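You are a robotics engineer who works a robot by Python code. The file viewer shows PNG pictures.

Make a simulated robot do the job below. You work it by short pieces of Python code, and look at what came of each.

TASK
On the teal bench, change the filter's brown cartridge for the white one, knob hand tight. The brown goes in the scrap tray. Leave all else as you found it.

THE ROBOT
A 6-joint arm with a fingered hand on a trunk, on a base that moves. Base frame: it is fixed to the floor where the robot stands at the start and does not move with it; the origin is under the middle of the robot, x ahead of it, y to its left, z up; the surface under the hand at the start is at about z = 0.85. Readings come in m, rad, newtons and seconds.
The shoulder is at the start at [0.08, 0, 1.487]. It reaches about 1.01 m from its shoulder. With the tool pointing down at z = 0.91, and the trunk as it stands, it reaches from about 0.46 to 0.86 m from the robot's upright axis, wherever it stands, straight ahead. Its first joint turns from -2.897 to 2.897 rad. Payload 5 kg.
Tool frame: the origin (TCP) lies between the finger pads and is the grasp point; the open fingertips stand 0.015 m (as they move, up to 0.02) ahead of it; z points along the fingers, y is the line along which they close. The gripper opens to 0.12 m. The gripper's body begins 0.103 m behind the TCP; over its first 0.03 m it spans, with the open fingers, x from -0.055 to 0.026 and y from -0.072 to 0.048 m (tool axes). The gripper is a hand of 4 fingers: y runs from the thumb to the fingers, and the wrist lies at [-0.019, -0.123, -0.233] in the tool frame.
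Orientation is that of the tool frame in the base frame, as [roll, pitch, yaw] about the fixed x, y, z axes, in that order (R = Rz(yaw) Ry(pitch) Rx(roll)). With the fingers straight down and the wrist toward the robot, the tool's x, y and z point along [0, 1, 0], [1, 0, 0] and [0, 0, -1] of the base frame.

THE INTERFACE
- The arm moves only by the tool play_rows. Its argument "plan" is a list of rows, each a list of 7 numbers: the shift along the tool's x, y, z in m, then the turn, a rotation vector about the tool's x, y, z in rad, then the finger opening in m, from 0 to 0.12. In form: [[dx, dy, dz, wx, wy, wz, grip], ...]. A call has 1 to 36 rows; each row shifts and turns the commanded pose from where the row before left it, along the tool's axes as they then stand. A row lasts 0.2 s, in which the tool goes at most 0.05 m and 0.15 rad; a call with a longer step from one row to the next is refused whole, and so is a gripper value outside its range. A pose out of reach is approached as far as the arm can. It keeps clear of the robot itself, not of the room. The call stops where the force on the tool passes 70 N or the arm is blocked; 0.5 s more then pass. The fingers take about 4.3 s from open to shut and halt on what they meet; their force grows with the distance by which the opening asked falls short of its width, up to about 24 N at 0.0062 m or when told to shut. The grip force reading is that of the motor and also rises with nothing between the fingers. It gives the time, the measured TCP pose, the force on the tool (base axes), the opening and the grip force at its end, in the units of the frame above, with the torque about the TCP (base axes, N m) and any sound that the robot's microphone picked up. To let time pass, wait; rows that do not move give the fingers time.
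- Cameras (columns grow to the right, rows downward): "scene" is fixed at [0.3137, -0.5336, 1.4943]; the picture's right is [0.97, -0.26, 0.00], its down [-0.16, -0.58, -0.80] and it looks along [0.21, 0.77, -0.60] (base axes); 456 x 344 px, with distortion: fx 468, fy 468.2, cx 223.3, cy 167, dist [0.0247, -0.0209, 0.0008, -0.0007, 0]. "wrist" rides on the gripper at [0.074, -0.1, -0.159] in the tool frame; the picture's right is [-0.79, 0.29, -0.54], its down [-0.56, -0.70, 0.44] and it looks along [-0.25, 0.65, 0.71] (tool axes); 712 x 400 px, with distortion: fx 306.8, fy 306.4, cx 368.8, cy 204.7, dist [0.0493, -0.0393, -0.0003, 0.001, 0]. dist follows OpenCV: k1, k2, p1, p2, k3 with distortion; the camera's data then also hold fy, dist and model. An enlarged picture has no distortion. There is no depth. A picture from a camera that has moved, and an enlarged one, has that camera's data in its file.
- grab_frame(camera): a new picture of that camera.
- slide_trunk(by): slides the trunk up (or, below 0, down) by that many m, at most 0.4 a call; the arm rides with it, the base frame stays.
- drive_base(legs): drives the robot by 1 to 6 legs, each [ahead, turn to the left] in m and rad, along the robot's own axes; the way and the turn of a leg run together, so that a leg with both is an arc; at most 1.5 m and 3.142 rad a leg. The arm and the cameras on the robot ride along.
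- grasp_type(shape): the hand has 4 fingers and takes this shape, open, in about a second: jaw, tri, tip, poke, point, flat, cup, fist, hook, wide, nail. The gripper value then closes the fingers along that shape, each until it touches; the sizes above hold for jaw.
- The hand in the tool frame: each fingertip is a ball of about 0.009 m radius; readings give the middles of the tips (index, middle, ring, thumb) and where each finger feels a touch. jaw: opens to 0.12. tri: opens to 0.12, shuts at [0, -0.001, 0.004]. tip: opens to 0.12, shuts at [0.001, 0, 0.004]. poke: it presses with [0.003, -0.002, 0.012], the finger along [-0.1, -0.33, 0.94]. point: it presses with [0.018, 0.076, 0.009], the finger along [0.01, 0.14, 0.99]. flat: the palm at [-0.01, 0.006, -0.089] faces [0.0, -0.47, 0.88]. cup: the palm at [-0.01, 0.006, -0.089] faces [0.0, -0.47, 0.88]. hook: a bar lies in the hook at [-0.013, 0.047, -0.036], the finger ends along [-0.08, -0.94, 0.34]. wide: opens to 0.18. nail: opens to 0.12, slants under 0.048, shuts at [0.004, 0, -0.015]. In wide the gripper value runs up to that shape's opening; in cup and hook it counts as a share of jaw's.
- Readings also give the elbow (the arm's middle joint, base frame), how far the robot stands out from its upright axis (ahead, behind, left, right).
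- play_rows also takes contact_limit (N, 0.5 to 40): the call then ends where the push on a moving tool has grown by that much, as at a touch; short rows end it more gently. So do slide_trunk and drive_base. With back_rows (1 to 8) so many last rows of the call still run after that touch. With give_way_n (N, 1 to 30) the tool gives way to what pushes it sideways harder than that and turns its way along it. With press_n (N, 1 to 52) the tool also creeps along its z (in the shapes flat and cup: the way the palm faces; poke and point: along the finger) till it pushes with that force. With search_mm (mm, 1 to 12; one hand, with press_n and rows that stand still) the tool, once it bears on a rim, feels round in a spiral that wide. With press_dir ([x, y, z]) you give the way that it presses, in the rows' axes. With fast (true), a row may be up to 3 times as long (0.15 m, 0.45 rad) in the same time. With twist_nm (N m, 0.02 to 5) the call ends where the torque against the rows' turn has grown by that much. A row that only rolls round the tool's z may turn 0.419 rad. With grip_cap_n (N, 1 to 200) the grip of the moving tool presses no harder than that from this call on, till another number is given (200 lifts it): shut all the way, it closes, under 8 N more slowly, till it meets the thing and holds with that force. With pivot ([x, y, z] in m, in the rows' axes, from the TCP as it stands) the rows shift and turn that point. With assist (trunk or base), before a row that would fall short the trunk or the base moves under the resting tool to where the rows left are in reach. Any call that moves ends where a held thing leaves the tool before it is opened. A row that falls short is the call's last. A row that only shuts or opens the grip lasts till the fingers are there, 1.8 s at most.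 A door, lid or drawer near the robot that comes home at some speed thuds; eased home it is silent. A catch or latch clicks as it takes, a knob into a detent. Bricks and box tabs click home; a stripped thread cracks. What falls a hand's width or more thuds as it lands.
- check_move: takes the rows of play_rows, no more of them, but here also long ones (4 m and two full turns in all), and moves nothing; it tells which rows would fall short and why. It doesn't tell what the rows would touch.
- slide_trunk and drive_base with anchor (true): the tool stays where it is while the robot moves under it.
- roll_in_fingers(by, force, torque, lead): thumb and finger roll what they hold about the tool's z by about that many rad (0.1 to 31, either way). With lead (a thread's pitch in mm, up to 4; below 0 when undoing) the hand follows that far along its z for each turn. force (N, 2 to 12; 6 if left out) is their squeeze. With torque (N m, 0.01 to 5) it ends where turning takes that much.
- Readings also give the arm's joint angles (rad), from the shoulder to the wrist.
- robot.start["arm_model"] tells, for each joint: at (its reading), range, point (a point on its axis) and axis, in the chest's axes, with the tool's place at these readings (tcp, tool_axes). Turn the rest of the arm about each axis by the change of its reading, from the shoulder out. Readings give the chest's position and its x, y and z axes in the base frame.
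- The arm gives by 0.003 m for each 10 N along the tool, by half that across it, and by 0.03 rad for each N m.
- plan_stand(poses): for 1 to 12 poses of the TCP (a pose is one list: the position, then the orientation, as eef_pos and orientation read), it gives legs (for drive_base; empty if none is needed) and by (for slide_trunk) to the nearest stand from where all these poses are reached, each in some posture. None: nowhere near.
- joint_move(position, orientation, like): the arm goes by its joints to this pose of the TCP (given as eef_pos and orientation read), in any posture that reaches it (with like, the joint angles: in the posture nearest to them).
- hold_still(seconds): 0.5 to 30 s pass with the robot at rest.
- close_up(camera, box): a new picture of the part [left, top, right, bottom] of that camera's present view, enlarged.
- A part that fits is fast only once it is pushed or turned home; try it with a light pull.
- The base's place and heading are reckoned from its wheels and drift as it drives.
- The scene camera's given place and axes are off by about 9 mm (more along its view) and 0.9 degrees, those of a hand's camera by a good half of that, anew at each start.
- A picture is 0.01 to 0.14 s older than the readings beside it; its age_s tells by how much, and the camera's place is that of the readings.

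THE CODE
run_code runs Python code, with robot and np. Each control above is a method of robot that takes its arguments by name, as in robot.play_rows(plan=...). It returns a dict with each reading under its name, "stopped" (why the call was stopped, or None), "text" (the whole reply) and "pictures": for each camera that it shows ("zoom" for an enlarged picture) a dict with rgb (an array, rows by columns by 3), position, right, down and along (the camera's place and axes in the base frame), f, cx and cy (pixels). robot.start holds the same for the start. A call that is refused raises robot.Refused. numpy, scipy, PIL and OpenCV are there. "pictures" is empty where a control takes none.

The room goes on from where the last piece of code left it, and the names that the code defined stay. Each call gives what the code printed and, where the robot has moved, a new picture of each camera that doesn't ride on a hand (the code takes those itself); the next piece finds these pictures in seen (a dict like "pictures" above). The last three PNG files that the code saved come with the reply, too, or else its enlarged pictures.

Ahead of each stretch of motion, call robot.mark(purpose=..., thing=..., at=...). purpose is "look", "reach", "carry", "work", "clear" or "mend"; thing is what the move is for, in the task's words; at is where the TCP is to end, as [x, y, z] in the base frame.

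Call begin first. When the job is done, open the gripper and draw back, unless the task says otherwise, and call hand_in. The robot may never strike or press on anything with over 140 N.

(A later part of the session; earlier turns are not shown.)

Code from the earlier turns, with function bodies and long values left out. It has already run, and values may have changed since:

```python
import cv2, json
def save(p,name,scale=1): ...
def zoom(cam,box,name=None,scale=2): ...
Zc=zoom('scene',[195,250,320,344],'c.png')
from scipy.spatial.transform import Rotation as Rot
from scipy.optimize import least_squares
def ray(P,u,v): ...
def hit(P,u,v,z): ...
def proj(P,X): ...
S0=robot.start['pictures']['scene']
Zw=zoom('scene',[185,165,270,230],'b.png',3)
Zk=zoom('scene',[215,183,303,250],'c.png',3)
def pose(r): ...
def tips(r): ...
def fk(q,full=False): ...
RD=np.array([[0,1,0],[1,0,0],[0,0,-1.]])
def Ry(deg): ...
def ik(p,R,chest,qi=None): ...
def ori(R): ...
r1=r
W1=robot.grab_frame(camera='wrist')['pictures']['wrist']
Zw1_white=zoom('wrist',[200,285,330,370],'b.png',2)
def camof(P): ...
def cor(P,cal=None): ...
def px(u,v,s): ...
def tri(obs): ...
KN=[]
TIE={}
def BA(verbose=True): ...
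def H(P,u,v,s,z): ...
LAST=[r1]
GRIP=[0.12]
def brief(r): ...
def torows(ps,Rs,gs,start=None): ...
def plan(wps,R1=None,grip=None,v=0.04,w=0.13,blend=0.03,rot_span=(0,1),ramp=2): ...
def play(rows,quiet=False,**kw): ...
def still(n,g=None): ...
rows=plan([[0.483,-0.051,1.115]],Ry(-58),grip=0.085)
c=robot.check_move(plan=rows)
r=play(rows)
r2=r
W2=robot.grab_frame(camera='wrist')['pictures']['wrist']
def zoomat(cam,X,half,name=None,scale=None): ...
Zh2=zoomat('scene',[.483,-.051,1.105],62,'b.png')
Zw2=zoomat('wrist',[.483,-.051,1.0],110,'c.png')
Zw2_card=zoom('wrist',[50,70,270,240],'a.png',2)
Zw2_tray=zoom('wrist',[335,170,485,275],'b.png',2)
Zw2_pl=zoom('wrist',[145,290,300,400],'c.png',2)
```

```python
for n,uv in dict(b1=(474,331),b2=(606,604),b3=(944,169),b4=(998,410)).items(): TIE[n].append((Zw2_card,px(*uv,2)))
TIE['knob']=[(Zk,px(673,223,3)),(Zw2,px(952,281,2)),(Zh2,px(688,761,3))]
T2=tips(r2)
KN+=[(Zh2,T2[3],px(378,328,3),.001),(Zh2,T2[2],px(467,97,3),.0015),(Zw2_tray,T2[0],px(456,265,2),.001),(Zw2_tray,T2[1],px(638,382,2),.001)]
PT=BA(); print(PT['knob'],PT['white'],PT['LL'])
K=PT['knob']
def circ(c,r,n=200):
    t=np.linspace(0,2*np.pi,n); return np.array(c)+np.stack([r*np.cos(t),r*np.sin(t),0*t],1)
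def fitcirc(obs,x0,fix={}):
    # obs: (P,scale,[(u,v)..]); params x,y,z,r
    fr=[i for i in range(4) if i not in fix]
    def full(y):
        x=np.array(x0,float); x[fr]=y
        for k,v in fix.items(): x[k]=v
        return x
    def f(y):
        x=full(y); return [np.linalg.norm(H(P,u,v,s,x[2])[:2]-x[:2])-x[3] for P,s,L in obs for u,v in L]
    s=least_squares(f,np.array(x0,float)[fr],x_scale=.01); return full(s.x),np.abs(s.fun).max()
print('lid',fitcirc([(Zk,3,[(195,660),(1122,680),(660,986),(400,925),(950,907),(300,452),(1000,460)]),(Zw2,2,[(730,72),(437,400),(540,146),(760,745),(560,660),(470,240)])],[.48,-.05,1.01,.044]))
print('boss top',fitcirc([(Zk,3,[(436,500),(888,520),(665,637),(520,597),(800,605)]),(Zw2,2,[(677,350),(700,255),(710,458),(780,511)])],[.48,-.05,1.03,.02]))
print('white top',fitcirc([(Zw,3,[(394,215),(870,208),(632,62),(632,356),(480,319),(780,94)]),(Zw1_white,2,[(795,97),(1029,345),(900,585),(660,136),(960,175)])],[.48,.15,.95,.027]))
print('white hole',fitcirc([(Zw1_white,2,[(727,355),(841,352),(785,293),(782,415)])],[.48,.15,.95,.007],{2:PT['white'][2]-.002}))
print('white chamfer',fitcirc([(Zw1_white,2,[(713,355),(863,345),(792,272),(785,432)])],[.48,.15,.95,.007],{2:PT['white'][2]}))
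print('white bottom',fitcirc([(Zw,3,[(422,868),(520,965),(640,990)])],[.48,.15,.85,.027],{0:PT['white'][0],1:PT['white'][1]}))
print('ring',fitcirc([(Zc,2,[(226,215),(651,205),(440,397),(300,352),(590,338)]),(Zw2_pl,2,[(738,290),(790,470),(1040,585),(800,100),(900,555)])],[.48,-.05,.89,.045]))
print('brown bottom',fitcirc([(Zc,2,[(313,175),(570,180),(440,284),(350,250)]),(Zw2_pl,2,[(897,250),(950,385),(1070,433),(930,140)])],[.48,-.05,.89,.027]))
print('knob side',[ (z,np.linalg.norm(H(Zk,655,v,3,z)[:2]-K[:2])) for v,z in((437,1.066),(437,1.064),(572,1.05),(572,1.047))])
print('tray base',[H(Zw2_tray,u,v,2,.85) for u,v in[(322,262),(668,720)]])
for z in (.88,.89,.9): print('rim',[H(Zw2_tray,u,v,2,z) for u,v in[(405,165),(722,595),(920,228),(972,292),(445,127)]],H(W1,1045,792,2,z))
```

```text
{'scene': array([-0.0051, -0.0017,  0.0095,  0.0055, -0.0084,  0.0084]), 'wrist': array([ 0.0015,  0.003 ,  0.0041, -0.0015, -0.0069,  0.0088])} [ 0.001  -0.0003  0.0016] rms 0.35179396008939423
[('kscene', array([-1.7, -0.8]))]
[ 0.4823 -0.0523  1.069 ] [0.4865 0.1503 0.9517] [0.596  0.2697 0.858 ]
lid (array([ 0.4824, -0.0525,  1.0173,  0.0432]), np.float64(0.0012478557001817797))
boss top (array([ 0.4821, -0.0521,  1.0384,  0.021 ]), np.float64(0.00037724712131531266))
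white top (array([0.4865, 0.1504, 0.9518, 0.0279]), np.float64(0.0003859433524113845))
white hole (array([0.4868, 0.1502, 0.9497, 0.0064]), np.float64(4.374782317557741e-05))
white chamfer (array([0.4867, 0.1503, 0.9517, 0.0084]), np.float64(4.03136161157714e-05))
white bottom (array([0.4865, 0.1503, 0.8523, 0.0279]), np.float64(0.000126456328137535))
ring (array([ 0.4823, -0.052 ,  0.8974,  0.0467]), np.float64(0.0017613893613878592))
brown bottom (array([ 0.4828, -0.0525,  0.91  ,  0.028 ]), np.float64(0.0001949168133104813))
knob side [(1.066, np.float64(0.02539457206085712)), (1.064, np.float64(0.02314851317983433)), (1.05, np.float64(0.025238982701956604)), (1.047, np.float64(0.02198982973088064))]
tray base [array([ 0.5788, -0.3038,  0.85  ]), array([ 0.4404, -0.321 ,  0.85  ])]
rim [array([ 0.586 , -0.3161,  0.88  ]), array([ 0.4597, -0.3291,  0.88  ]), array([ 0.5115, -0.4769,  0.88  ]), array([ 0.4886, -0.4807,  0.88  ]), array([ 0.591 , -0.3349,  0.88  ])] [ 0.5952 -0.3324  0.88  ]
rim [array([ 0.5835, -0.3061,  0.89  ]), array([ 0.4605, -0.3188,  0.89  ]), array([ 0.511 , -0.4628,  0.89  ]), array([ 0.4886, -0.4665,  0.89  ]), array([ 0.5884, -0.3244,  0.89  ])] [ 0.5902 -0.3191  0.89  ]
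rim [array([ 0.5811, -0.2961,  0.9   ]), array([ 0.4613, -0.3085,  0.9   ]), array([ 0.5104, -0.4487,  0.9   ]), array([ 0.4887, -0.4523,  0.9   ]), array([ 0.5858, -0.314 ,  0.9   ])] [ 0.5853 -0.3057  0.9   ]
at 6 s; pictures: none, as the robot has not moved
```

```python
AX=np.array([0.4823,-0.0523]); ZK=1.0625
robot.mark(purpose='reach',thing='knob',at=[*AX,ZK])
rows=plan([[*AX,ZK]],Ry(-82),grip=0.064,v=0.02)
c=robot.check_move(plan=rows); print(c['text'])
if 'every row is in reach' in c['text']:
    r=play(rows); print(r['joint angles'],tips(r))
    Zt=zoomat('wrist',[*AX,1.06],80,'a.png'); Zt2=zoomat('scene',[*AX,1.06],55,'b.png')
```

```text
every row is in reach
fingertips at the last pose, as now bent (base frame): [[0.501, -0.101, 1.059], [0.479, -0.104, 1.059], [0.449, -0.049, 1.129], [0.476, 0.0, 1.06]]
t 7.2 p [ 0.484  -0.0528  1.0626] yaw,tilt [-82.09  -0.04   0.1 ] F [1.3, 0.4, 0.4] T [0.01, 0.02, -0.03] gap 0.0633 gf 0.0 stop None
    {'fingertips': [[0.0107, 0.0397, 0.0054], [-0.0117, 0.0408, 0.0043], [-0.0326, -0.0082, -0.0654], [-0.0003, -0.0415, 0.0033]], "joints allow a turn about the tool's z of": [0.175, -3.142]}
[-0.112, 0.593, 0.0, 1.464, -0.698, -1.937, 1.244] [[ 0.5001 -0.0906  1.0571]
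 [ 0.478  -0.0948  1.0582]
 [ 0.4505 -0.0493  1.128 ]
 [ 0.478  -0.0117  1.0594]]
at 7 s; pictures: scene, a.png, b.png
```

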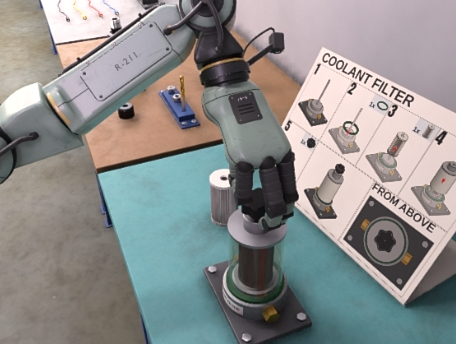

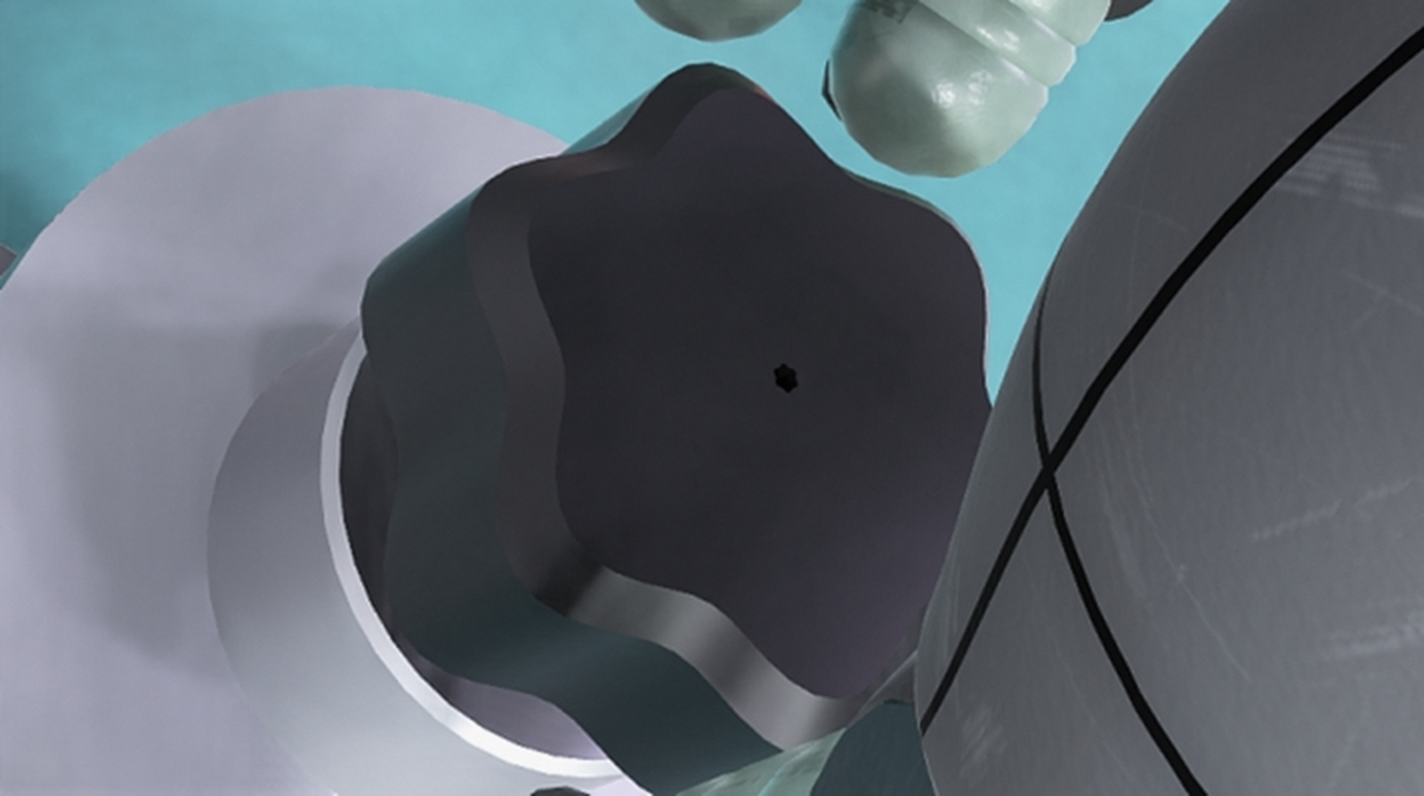

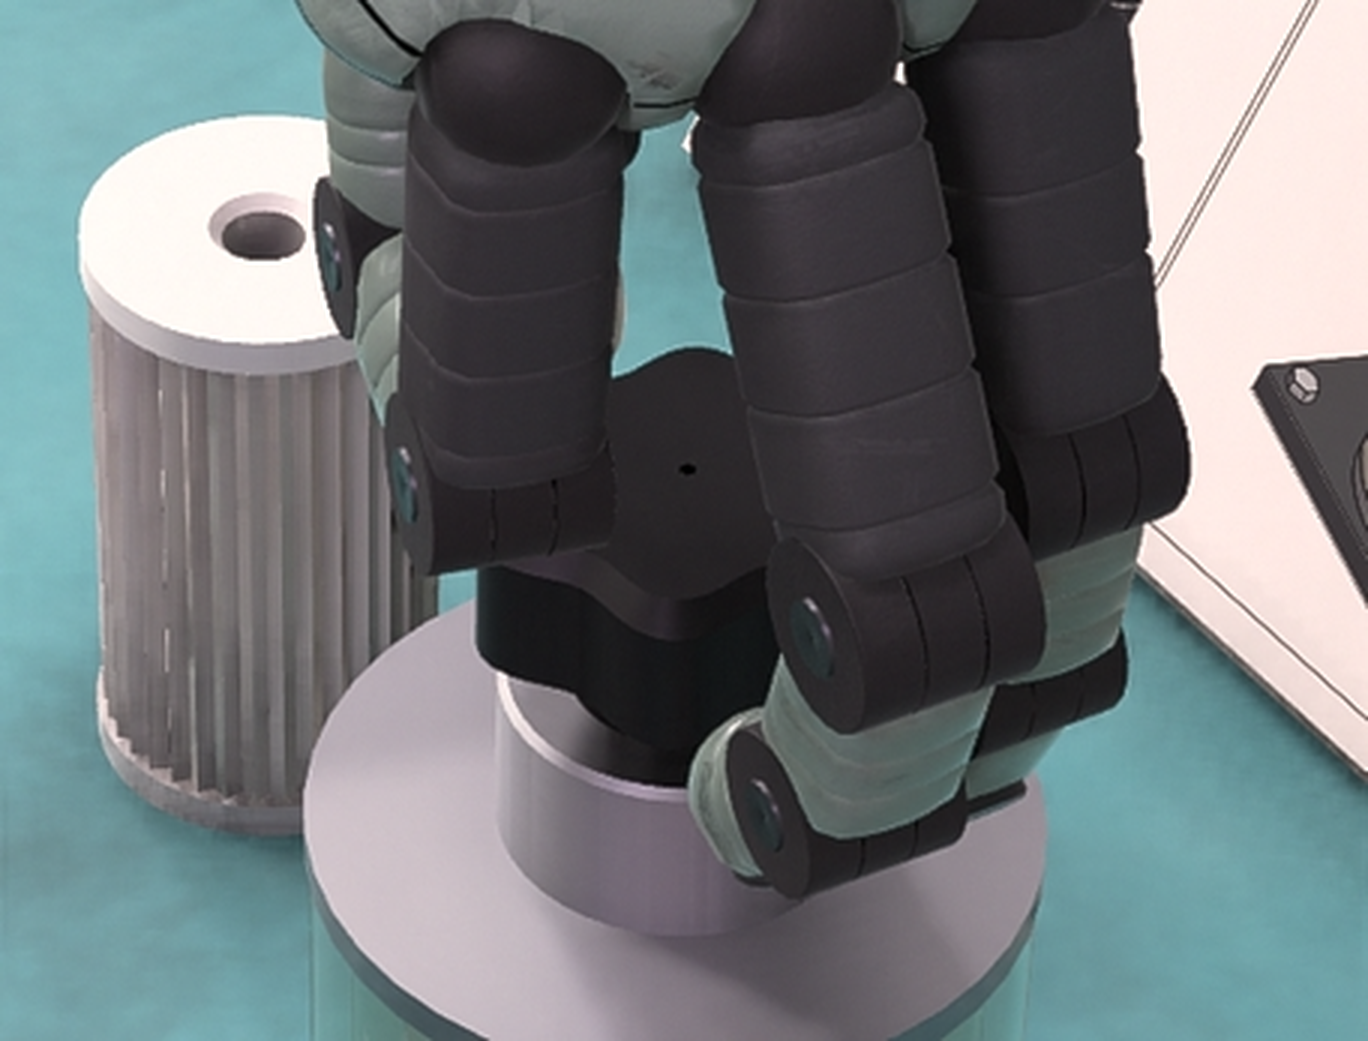

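```python
print('knob from wrist',H(Zt,785,377,2,1.069))
EST=[np.array([0.4834,-0.0528,1.0630]),Ry(-82)]
def torows(ps,Rs,gs,start=None):
    p,R=start or EST; rows=[]
    for q,Q,g in zip(ps,Rs,gs):
        q=np.array(q,float)
        rows.append([float(a) for a in np.r_[R.T@(q-p),Rot.from_matrix(R.T@Q).as_rotvec(),g]]); p,R=q,Q
    return rows
def profile(need,ramp=2):
    n=1
    while True:
        k=np.arange(n); sp=np.minimum(1,np.minimum(k+1,n-k)/(ramp+1))
        if sp.sum()>=need: return np.cumsum(sp)/sp.sum()
        n+=1
def plan(wps,R1=None,grip=None,v=0.04,w=0.13,blend=0.03,rot_span=(0,1),ramp=2,start=None):
    p0,R0=start or EST; p0=np.array(p0,float); R1=R0 if R1 is None else R1; g=GRIP[0] if grip is None else grip
    P=[p0]+[np.array(a,float) for a in wps]; D=[P[0]]
    for i in range(1,len(P)-1):
        a,b,c=P[i-1],P[i],P[i+1]; la,lc=np.linalg.norm(a-b),np.linalg.norm(c-b)
        bl=blend[i-1] if hasattr(blend,'__len__') else blend
        s=b+(a-b)/la*min(bl,la*.5); e=b+(c-b)/lc*min(bl,lc*.5)
        D+=[(1-t)**2*s+2*t*(1-t)*b+t*t*e for t in np.linspace(0,1,12)]
    D=np.array(D+[P[-1]]); S=np.r_[0,np.cumsum(np.linalg.norm(np.diff(D,axis=0),axis=1))]; L=S[-1]
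    rv=Rot.from_matrix(R0.T@R1).as_rotvec(); u=profile(max(L/v,np.linalg.norm(rv)/w/(rot_span[1]-rot_span[0]),1e-6),ramp)
    ps=[np.array([np.interp(t*L,S,D[:,j]) for j in range(3)]) for t in u]
    Rs=[R0@Rot.from_rotvec(rv*np.clip((t-rot_span[0])/(rot_span[1]-rot_span[0]),0,1)).as_matrix() for t in u]
    return torows(ps,Rs,[g]*len(u),(p0,R0))
def play(rows,quiet=False,**kw):
    r=robot.play_rows(plan=rows,**kw); LAST[0]=r; GRIP[0]=rows[-1][6]
    p,R=EST
    for a in rows: p=p+R@np.array(a[:3]); R=R@Rot.from_rotvec(a[3:6]).as_matrix()
    m,M=pose(r); F=np.array(r['ft_force']); T=np.array(r['wrist_torque'])
    m=m-F*[.00015,.00015,.0003]*(np.abs(F)>1.5); M=Rot.from_rotvec(-T*.03*(np.abs(T)>.06)).as_matrix()@M
    d=m-p; dr=Rot.from_matrix(M@R.T).as_rotvec()
    if r['stopped'] or any(k in kw for k in('press_n','give_way_n')) or np.abs(d).max()>.004 or np.abs(dr).max()>.03: EST[:]=[m,M]
    else: EST[:]=[p+.35*d,Rot.from_rotvec(.35*dr).as_matrix()@R]
    if not quiet: brief(r); print('    read-pred mm',np.round(d*1000,1),'est',EST[0])
    return r
r=play(still(1,0.03)+still(2,0.03))
print(tips(r)); print([np.linalg.norm(t[:2]-AX) for t in tips(r)])
```

```text
knob from wrist [ 0.4824 -0.0514  1.069 ]
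t 9.2 p [ 0.484  -0.0532  1.0625] yaw,tilt [-82.09  -0.04   0.1 ] F [0.2, 0.3, -0.6] T [-0.01, -0.01, -0.05] gap 0.0373 gf 24.2 stop None
    {'mean force': [0.42, -0.18, 0.12], 'fingertips': [[0.0122, 0.0276, 0.0055], [-0.0125, 0.0278, 0.0041], [-0.0331, -0.0069, -0.0753], [0.001, -0.0298, 0.003]], 'touch': [[0.0096, 0.0211, 0.0044], [-0.0104, 0.0226, 0.0033], None, [-0.0015, -0.0239, 0.003]], "joints allow a turn about the tool's z of": [0.175, -3.142]}
    read-pred mm [ 0.6 -0.4 -0.5] est [ 0.4836 -0.0529  1.0628]
[[ 0.4999 -0.0788  1.057 ]
 [ 0.4754 -0.0824  1.0583]
 [ 0.4502 -0.051   1.1378]
 [ 0.4809 -0.0235  1.0595]]
[np.float64(0.03184538572586384), np.float64(0.030917395117215234), np.float64(0.03211699189107363), np.float64(0.028793735130037572)]
at 9 s; pictures: scene
```

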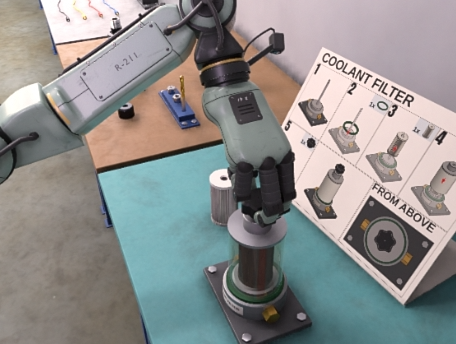

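```python
def yawof(R): return Rot.from_matrix(R@RD.T).as_euler('zyx',degrees=True)[0]
def turnrows(deg,dz=0,g=None,w=0.3,to=None,start=None,ramp=1):
    p,R=start or EST; g=GRIP[0] if g is None else g
    u=np.diff(np.r_[0,profile(abs(np.radians(deg))/w,ramp)]); rows=[]
    d=np.array([0,0,dz],float)
    if to is not None: d[:2]=np.array(to)[:2]-p[:2]
    for k in u:
        s=R.T@(d*k); a=-np.radians(deg)*k
        rows.append([float(s[0]),float(s[1]),float(s[2]),0,0,float(a),g]); R=R@Rot.from_rotvec([0,0,a]).as_matrix()
    return rows
robot.mark(purpose='work',thing='knob',at=[*AX,ZK])
r=play(turnrows(6,w=.04))
r=play(turnrows(10,w=.06))
Zt=zoomat('wrist',[*AX,1.06],80,'a.png')
```

```text
t 10.2 p [ 0.4837 -0.0529  1.0626] yaw,tilt [-76.36   0.23  -0.02] F [1.6, -1.9, -0.1] T [0.0, 0.03, -0.02] gap 0.0374 gf 24.1 stop None
    {'fingertips': [[0.0122, 0.0276, 0.0055], [-0.012, 0.0283, 0.0051], [-0.0333, -0.0057, -0.0779], [0.0018, -0.0295, 0.0033]], 'touch': [[0.0101, 0.0215, 0.0046], [-0.0097, 0.0214, 0.0046], None, [-0.0013, -0.0238, 0.0044]], "joints allow a turn about the tool's z of": [0.175, -2.967]}
    read-pred mm [-0.1  0.3 -0.2] est [ 0.4836 -0.0528  1.0627]
t 11.6 p [ 0.4838 -0.0525  1.0626] yaw,tilt [-66.05   0.09   0.06] F [0.0, -0.9, -0.2] T [-0.03, 0.01, -0.03] gap 0.0369 gf 24.7 stop None
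    {'fingertips': [[0.0122, 0.0276, 0.0055], [-0.0106, 0.0278, 0.0035], [-0.0333, -0.0057, -0.0779], [-0.0001, -0.0298, 0.0029]], 'touch': [[0.0096, 0.0211, 0.0055], [-0.0107, 0.0225, 0.0042], None, [-0.0004, -0.023, 0.003]], "joints allow a turn about the tool's z of": [0.349, -2.793]}
    read-pred mm [ 0.2  0.3 -0.1] est [ 0.4836 -0.0527  1.0627]
at 12 s; pictures: scene, a.png
```

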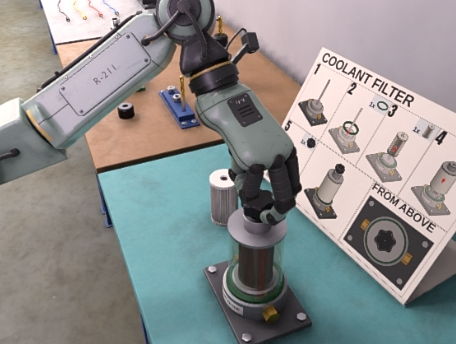

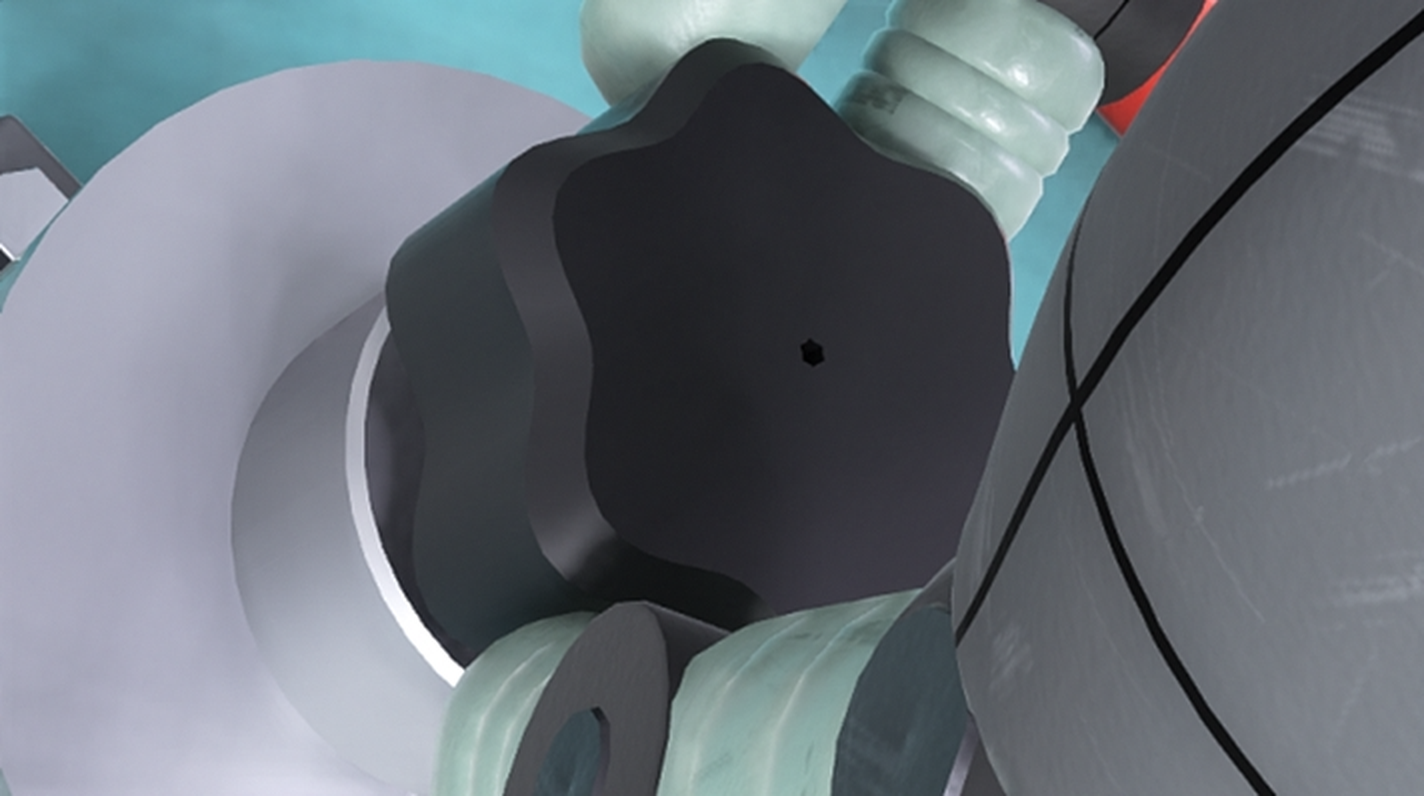

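```python
AX=np.array([0.4829,-0.0523])
rows=turnrows(90-yawof(EST[1]),dz=0.0012,to=AX)+still(3)
c=robot.check_move(plan=rows); print(c['text'])
if 'every row is in reach' in c['text']:
    try:
        r=play(rows); print(r['joint angles'],r['chest position'])
        Zt=zoomat('wrist',[*AX,1.06],80,'a.png'); Zt2=zoomat('scene',[*AX,1.055],40,'b.png')
    except robot.Refused as e: print('refused',e)
```

```text
every row is in reach
fingertips at the last pose, as now bent (base frame): [[0.47, -0.025, 1.06], [0.493, -0.023, 1.061], [0.515, -0.057, 1.143], [0.482, -0.082, 1.062]]
t 14.7 p [ 0.4816 -0.053   1.0641] yaw,tilt [90.32  0.    0.03] F [-3.3, -4.9, -3.2] T [-0.07, -0.01, -0.04] gap 0.0366 gf 23.7 stop None
    {'mean force': [-4.53, -3.36, -2.57], 'fingertips': [[0.0122, 0.0276, 0.0055], [-0.0106, 0.0278, 0.0035], [-0.0333, -0.0057, -0.0779], [0.0008, -0.0307, 0.0031]], 'touch': [[0.0098, 0.0215, 0.0048], [-0.0101, 0.0206, 0.0047], None, [-0.0007, -0.0241, 0.0028]], "joints allow a turn about the tool's z of": [3.142, 0.0]}
    read-pred mm [-0.8  0.   1.2] est [ 0.4826 -0.0523  1.0643]
[0.274, 0.794, 0.0, 1.087, 0.684, -1.983, -1.595] [-0.2077, -0.0004, 1.4879]
at 15 s; pictures: scene, a.png, b.png
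```

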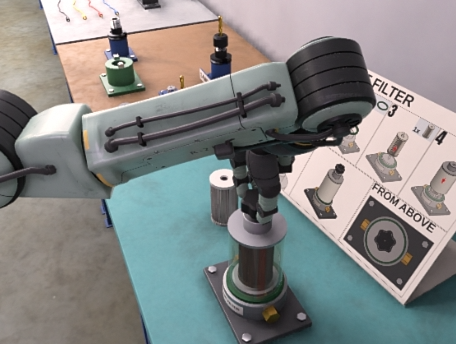

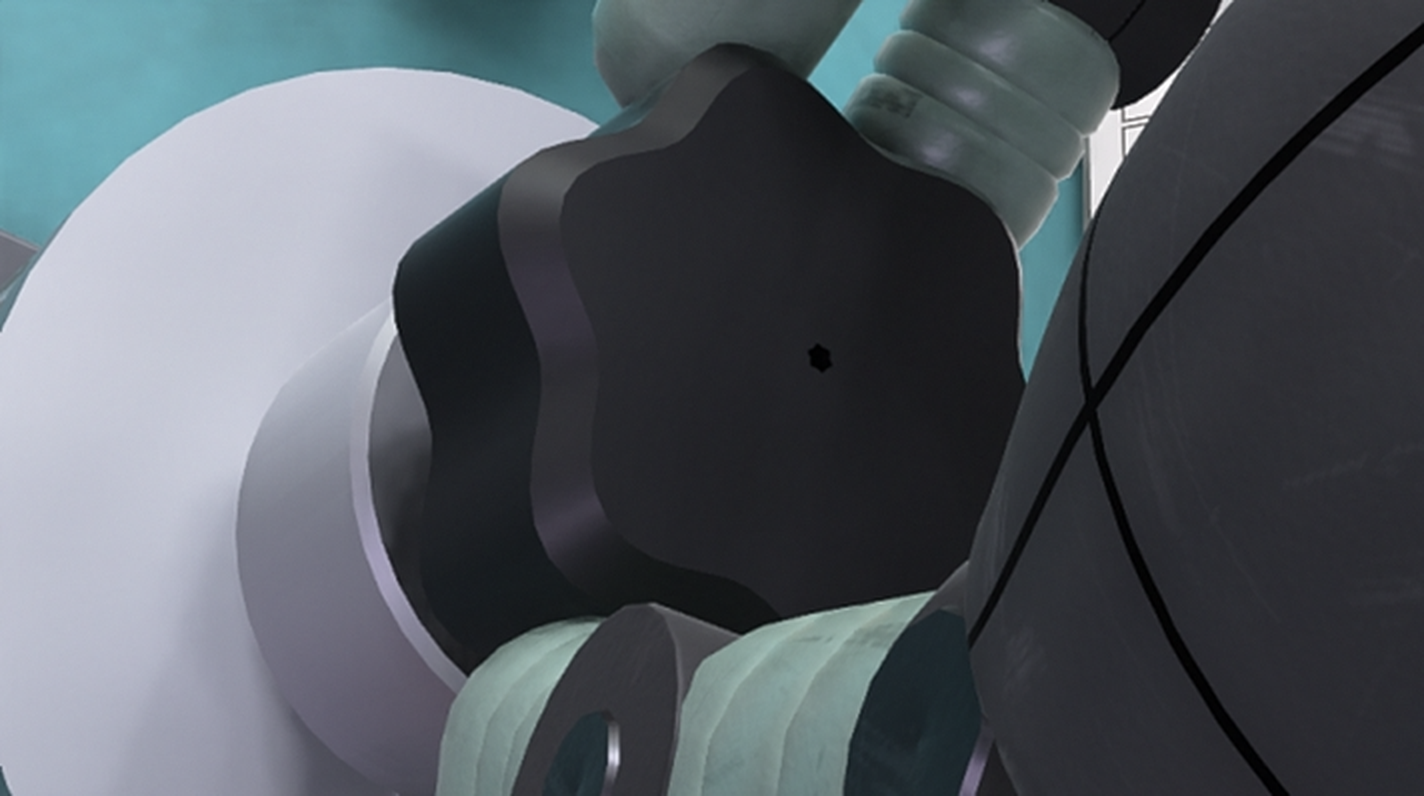

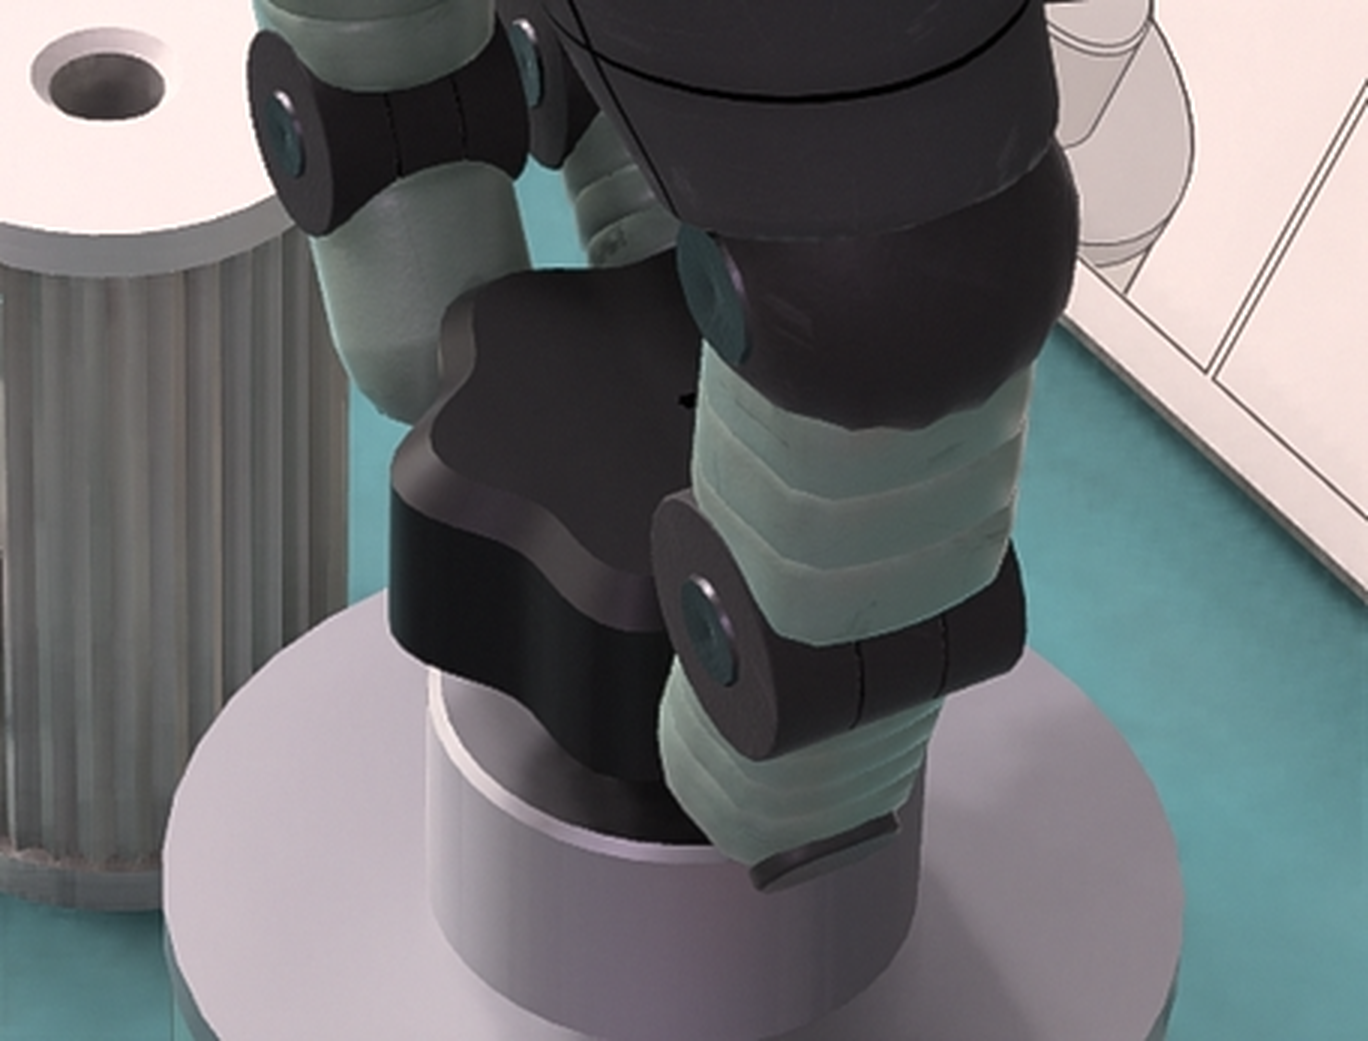

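```python
def zon(P,u,v,s,xy=(0.4823,-0.0523)):
    o,d=ray(cor(P),*px(u,v,s)); t=np.dot(np.array(xy)-o[:2],d[:2])/np.dot(d[:2],d[:2]); return o+t*d
print(zon(Zk,673,223,3),zon(Zt2,688,401,3),H(Zt,820,358,2,1.070))
AX=np.array([0.4825,-0.0525]); TURN=172
def regrip(deg,z):
    rows=still(1,0.06)+turnrows(deg,dz=z-EST[0][2],g=0.06,w=.4,to=AX)+still(1,0.03)
    return play(rows)
r=regrip(-88.5-yawof(EST[1]),ZK+.001); print(r['joint angles'])
r=play(turnrows(178,dz=0.0015,to=AX)+still(3)); TURN+=178
Zt2=zoomat('scene',[*AX,1.055],40,'b.png')
```

```text
[ 0.4823 -0.0523  1.069 ] [ 0.4822 -0.0523  1.0696] [ 0.4848 -0.0508  1.07  ]
t 21.4 p [ 0.4805 -0.052   1.0659] yaw,tilt [-88.68  -0.06   0.09] F [-0.2, -1.9, 0.5] T [-0.04, -0.01, -0.03] gap 0.0366 gf 16.4 stop None
    {'fingertips': [[0.012, 0.0288, 0.005], [-0.012, 0.0276, 0.0054], [-0.0327, -0.0062, -0.0739], [0.0, -0.0296, 0.0028]], 'touch': [[0.0102, 0.0223, 0.0048], [-0.0096, 0.0209, 0.0049], None, [0.0027, -0.0231, 0.003]], "joints allow a turn about the tool's z of": [0.0, -3.142]}
    read-pred mm [-2.   0.8  2.4] est [ 0.4818 -0.0522  1.0643]
[-0.115, 0.623, 0.0, 1.417, -0.714, -1.991, 1.344]
t 24.5 p [ 0.4829 -0.0539  1.0659] yaw,tilt [89.85 -0.12  0.21] F [2.5, -1.8, 0.0] T [-0.07, -0.01, -0.04] gap 0.0352 gf 21.8 stop None
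    {'mean force': [2.68, -1.98, -0.01], 'fingertips': [[0.0114, 0.028, 0.0048], [-0.0122, 0.0273, 0.0049], [-0.0325, -0.0045, -0.0777], [0.0012, -0.0315, 0.0033]], 'touch': [[0.0095, 0.0224, 0.0054], [-0.01, 0.021, 0.0052], None, [0.0013, -0.0233, 0.0042]], "joints allow a turn about the tool's z of": [3.142, 0.0]}
    read-pred mm [ 0.  -1.1  0.1] est [ 0.4825 -0.0529  1.0659]
at 25 s; pictures: scene, b.png
```

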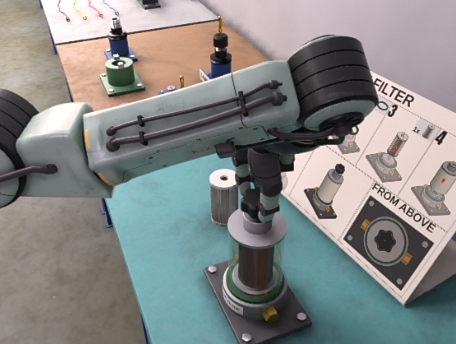

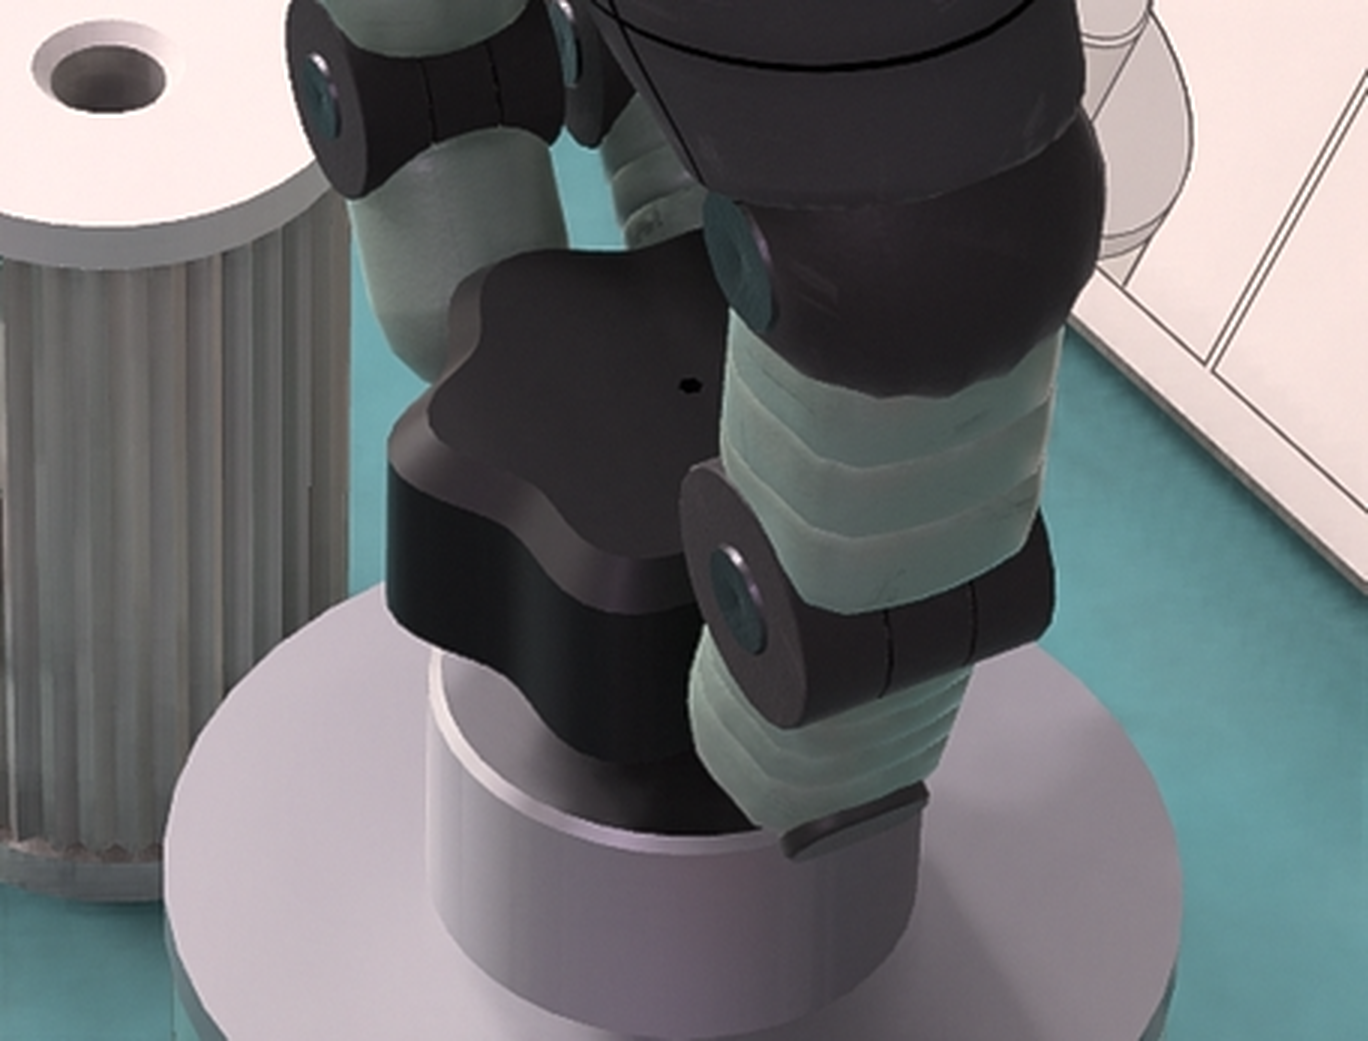

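```python
def knobz(zg,name='b.png'):
    Z=zoom('scene',[218,170,298,230],name,3)
    g=cv2.cvtColor(np.asarray(Z['rgb']).astype(np.uint8),cv2.COLOR_RGB2GRAY).astype(float)
    c=proj(cor(Z),[0.4823,-0.0523,zg])[0]; u0,v0=int(c[0])-15,int(c[1])-22
    b=cv2.GaussianBlur(g,(0,0),1.8)[v0:v0+45,u0:u0+24]
    v,u=np.unravel_index(b.argmin(),b.shape)
    w=np.clip(b.min()+10-b[max(v-4,0):v+5,max(u-4,0):u+5],0,None); vv,uu=np.mgrid[:w.shape[0],:w.shape[1]]
    v=max(v-4,0)+(w*vv).sum()/w.sum();u=max(u-4,0)+(w*uu).sum()/w.sum()
    return zon(Z,u0+u,v0+v,1),b.min()
kz,dk=knobz(1.0705); print(kz,dk); HIST=[(0,1.069),(172,1.0696),(TURN,kz[2])]
def unscrew():
    global TURN
    z0=HIST[-1][1]
    rows=still(1,0.058)+turnrows(-88-yawof(EST[1]),dz=z0-0.0068-EST[0][2],g=0.058,w=.4,to=AX)+still(1,0.03)
    r=play(rows,quiet=True)
    if r['stopped'] or r['finger_gap']<.032: brief(r); return False
    a=89.5-yawof(EST[1]); r=play(turnrows(a,dz=0.0026,to=AX,w=.35)+still(2),quiet=True); TURN+=a
    kz,dk=knobz(z0+.001); HIST.append((TURN,kz[2]))
    print(round(TURN),kz,round(dk),r['eef_pos'],r.get('mean force'),r['wrist_torque'],r['stopped'])
    return r['stopped'] is None and 0.0003<kz[2]-z0<0.0011
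for i in range(2):
    if not unscrew(): break
```

```text
[ 0.4823 -0.0523  1.0703] 11.698188908283914
528 [ 0.4814 -0.052   1.0711] 25 [0.4807, -0.0531, 1.0644] [-3.36, -1.97, -0.25] [-0.09, 0.0, 0.02] None
705 [ 0.4821 -0.0522  1.0718] 13 [0.481, -0.0543, 1.0666] [-2.47, -1.21, -3.2] [0.01, 0.02, -0.05] None
at 42 s; pictures: scene, b.png
```

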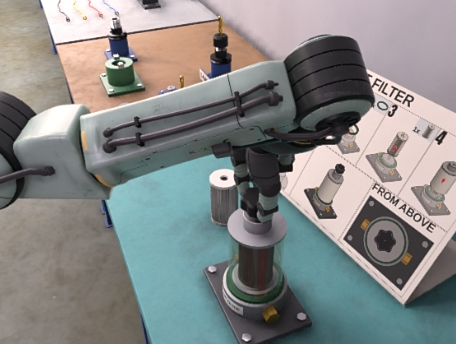

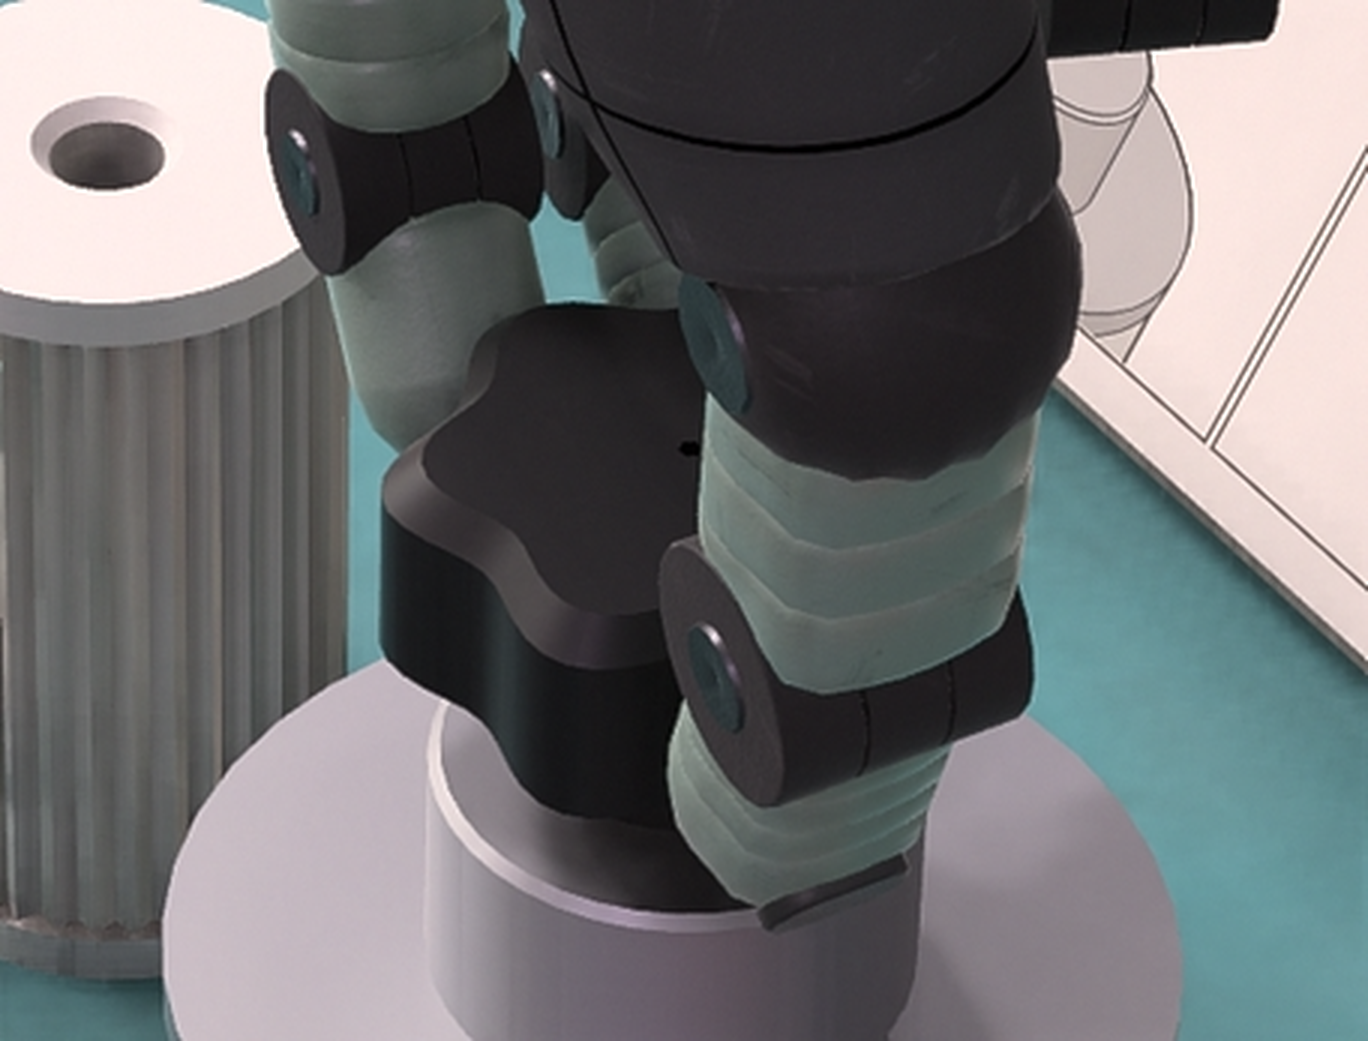

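```python
def unscrew():
    global TURN
    z0=HIST[-1][1]
    y0=max(-88,(38+TURN+100)%60-100)
    rows=still(1,0.058)+turnrows(y0-yawof(EST[1]),dz=z0-0.0068-EST[0][2],g=0.058,w=.4,to=AX)+still(1,0.03)
    r=play(rows,quiet=True)
    if r['stopped'] or r['finger_gap']<.032: brief(r); return False
    a=89.5-yawof(EST[1]); r=play(turnrows(a,dz=0.003,to=AX,w=.35)+still(2),quiet=True); TURN+=a
    kz,dk=knobz(z0+.001); HIST.append((TURN,kz[2]))
    print(round(y0),round(TURN),kz,round(dk),r['eef_pos'],r.get('mean force'),r['wrist_torque'],r['stopped'])
    return r['stopped'] is None and abs(kz[2]-z0-a/360*.0015)<0.0003
for i in range(3):
    if not unscrew(): break
```

```text
-88 883 [ 0.482  -0.0522  1.0725] 16 [0.4826, -0.0531, 1.0664] [-3.71, -2.53, -2.86] [-0.14, -0.01, -0.03] None
-88 1060 [ 0.4822 -0.0523  1.0733] 13 [0.4818, -0.0541, 1.0661] [-4.36, -4.61, -2.85] [-0.05, 0.01, -0.01] None
-42 1191 [ 0.4798 -0.0514  1.0806] 30 [0.4811, -0.053, 1.0673] [-4.29, -1.68, -3.03] [-0.09, -0.03, -0.04] None
at 66 s; pictures: scene, b.png
```

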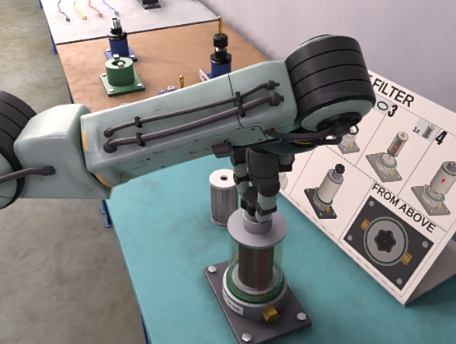

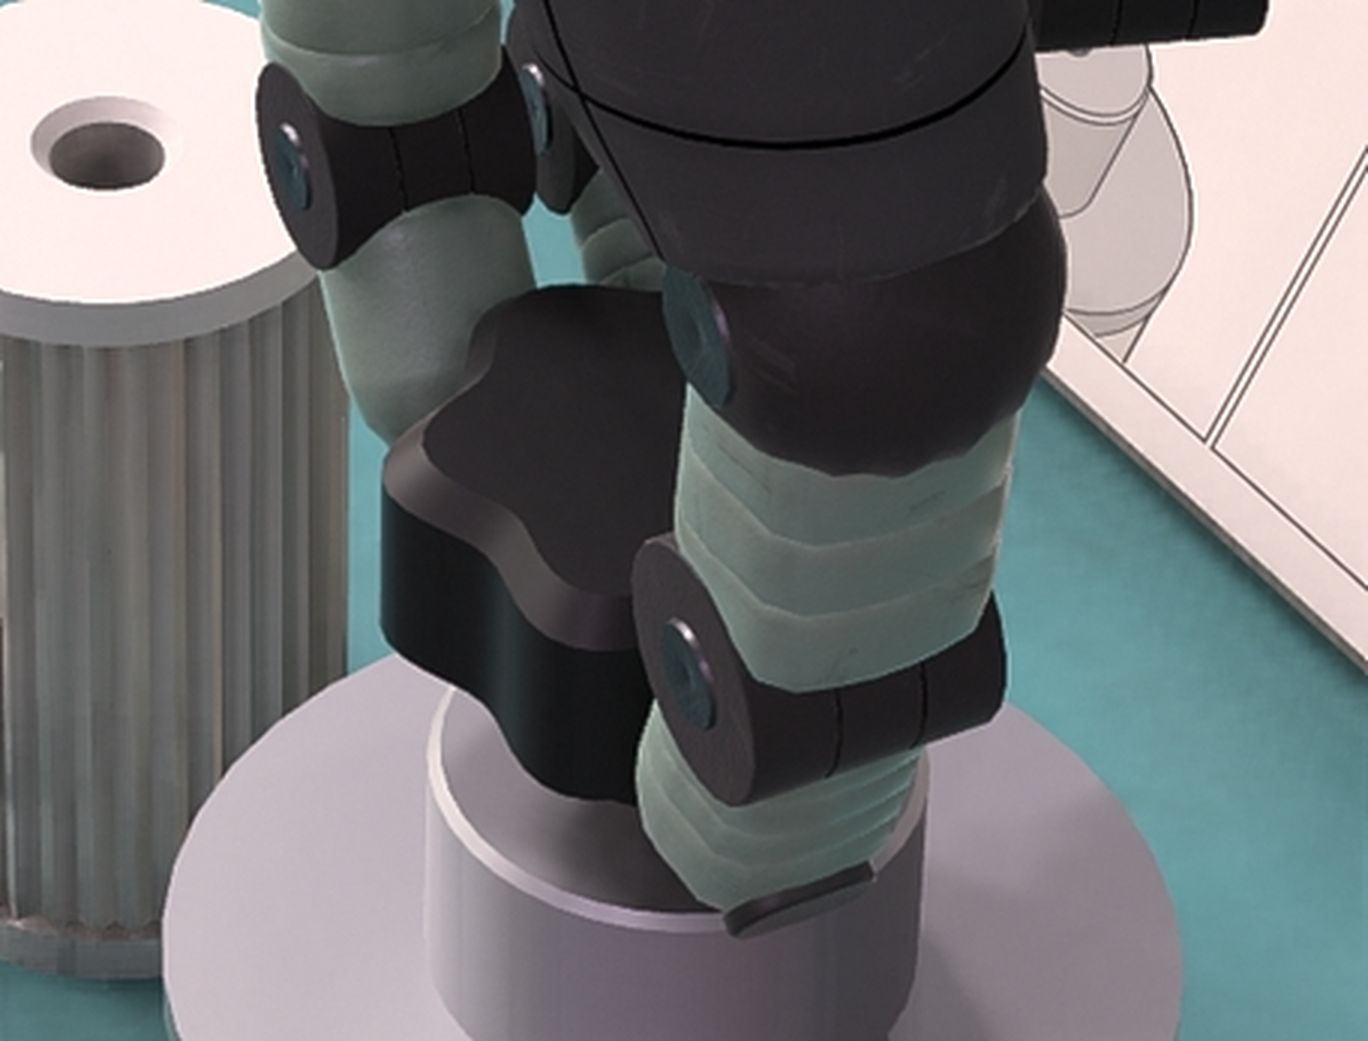

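```python
TURN=1185; HIST[-1]=(TURN,1.0738)
def unscrew():
    global TURN
    z0=HIST[-1][1]
    y0=max(-87.5,(38+TURN+102)%60-102)
    rows=still(1,0.058)+turnrows(y0-yawof(EST[1]),dz=z0-0.0062-EST[0][2],g=0.058,w=.4,to=AX)+still(1,0.03)
    r=play(rows,quiet=True)
    if r['stopped'] or r['finger_gap']<.032: brief(r); return False
    a=89.5-yawof(EST[1]); r=play(turnrows(a,dz=0.003,to=AX,w=.35)+still(3),quiet=True); TURN+=a
    ze=z0+a/360*.0015
    kz,dk=knobz(z0+.001); HIST.append((TURN,kz[2] if dk<20 else ze))
    print(round(y0),round(TURN),kz,round(dk),r['eef_pos'],r.get('mean force'),r['wrist_torque'],r['stopped'])
    return r['stopped'] is None and abs(HIST[-1][1]-ze)<0.0003 and r['mean force'][2]<-1.5
for i in range(3):
    if not unscrew(): break
```

```text
-88 1362 [ 0.4817 -0.0521  1.0746] 22 [0.4824, -0.0532, 1.0694] [-3.47, -3.38, -1.36] [-0.01, 0.0, -0.05] None
at 75 s; pictures: scene, b.png
```

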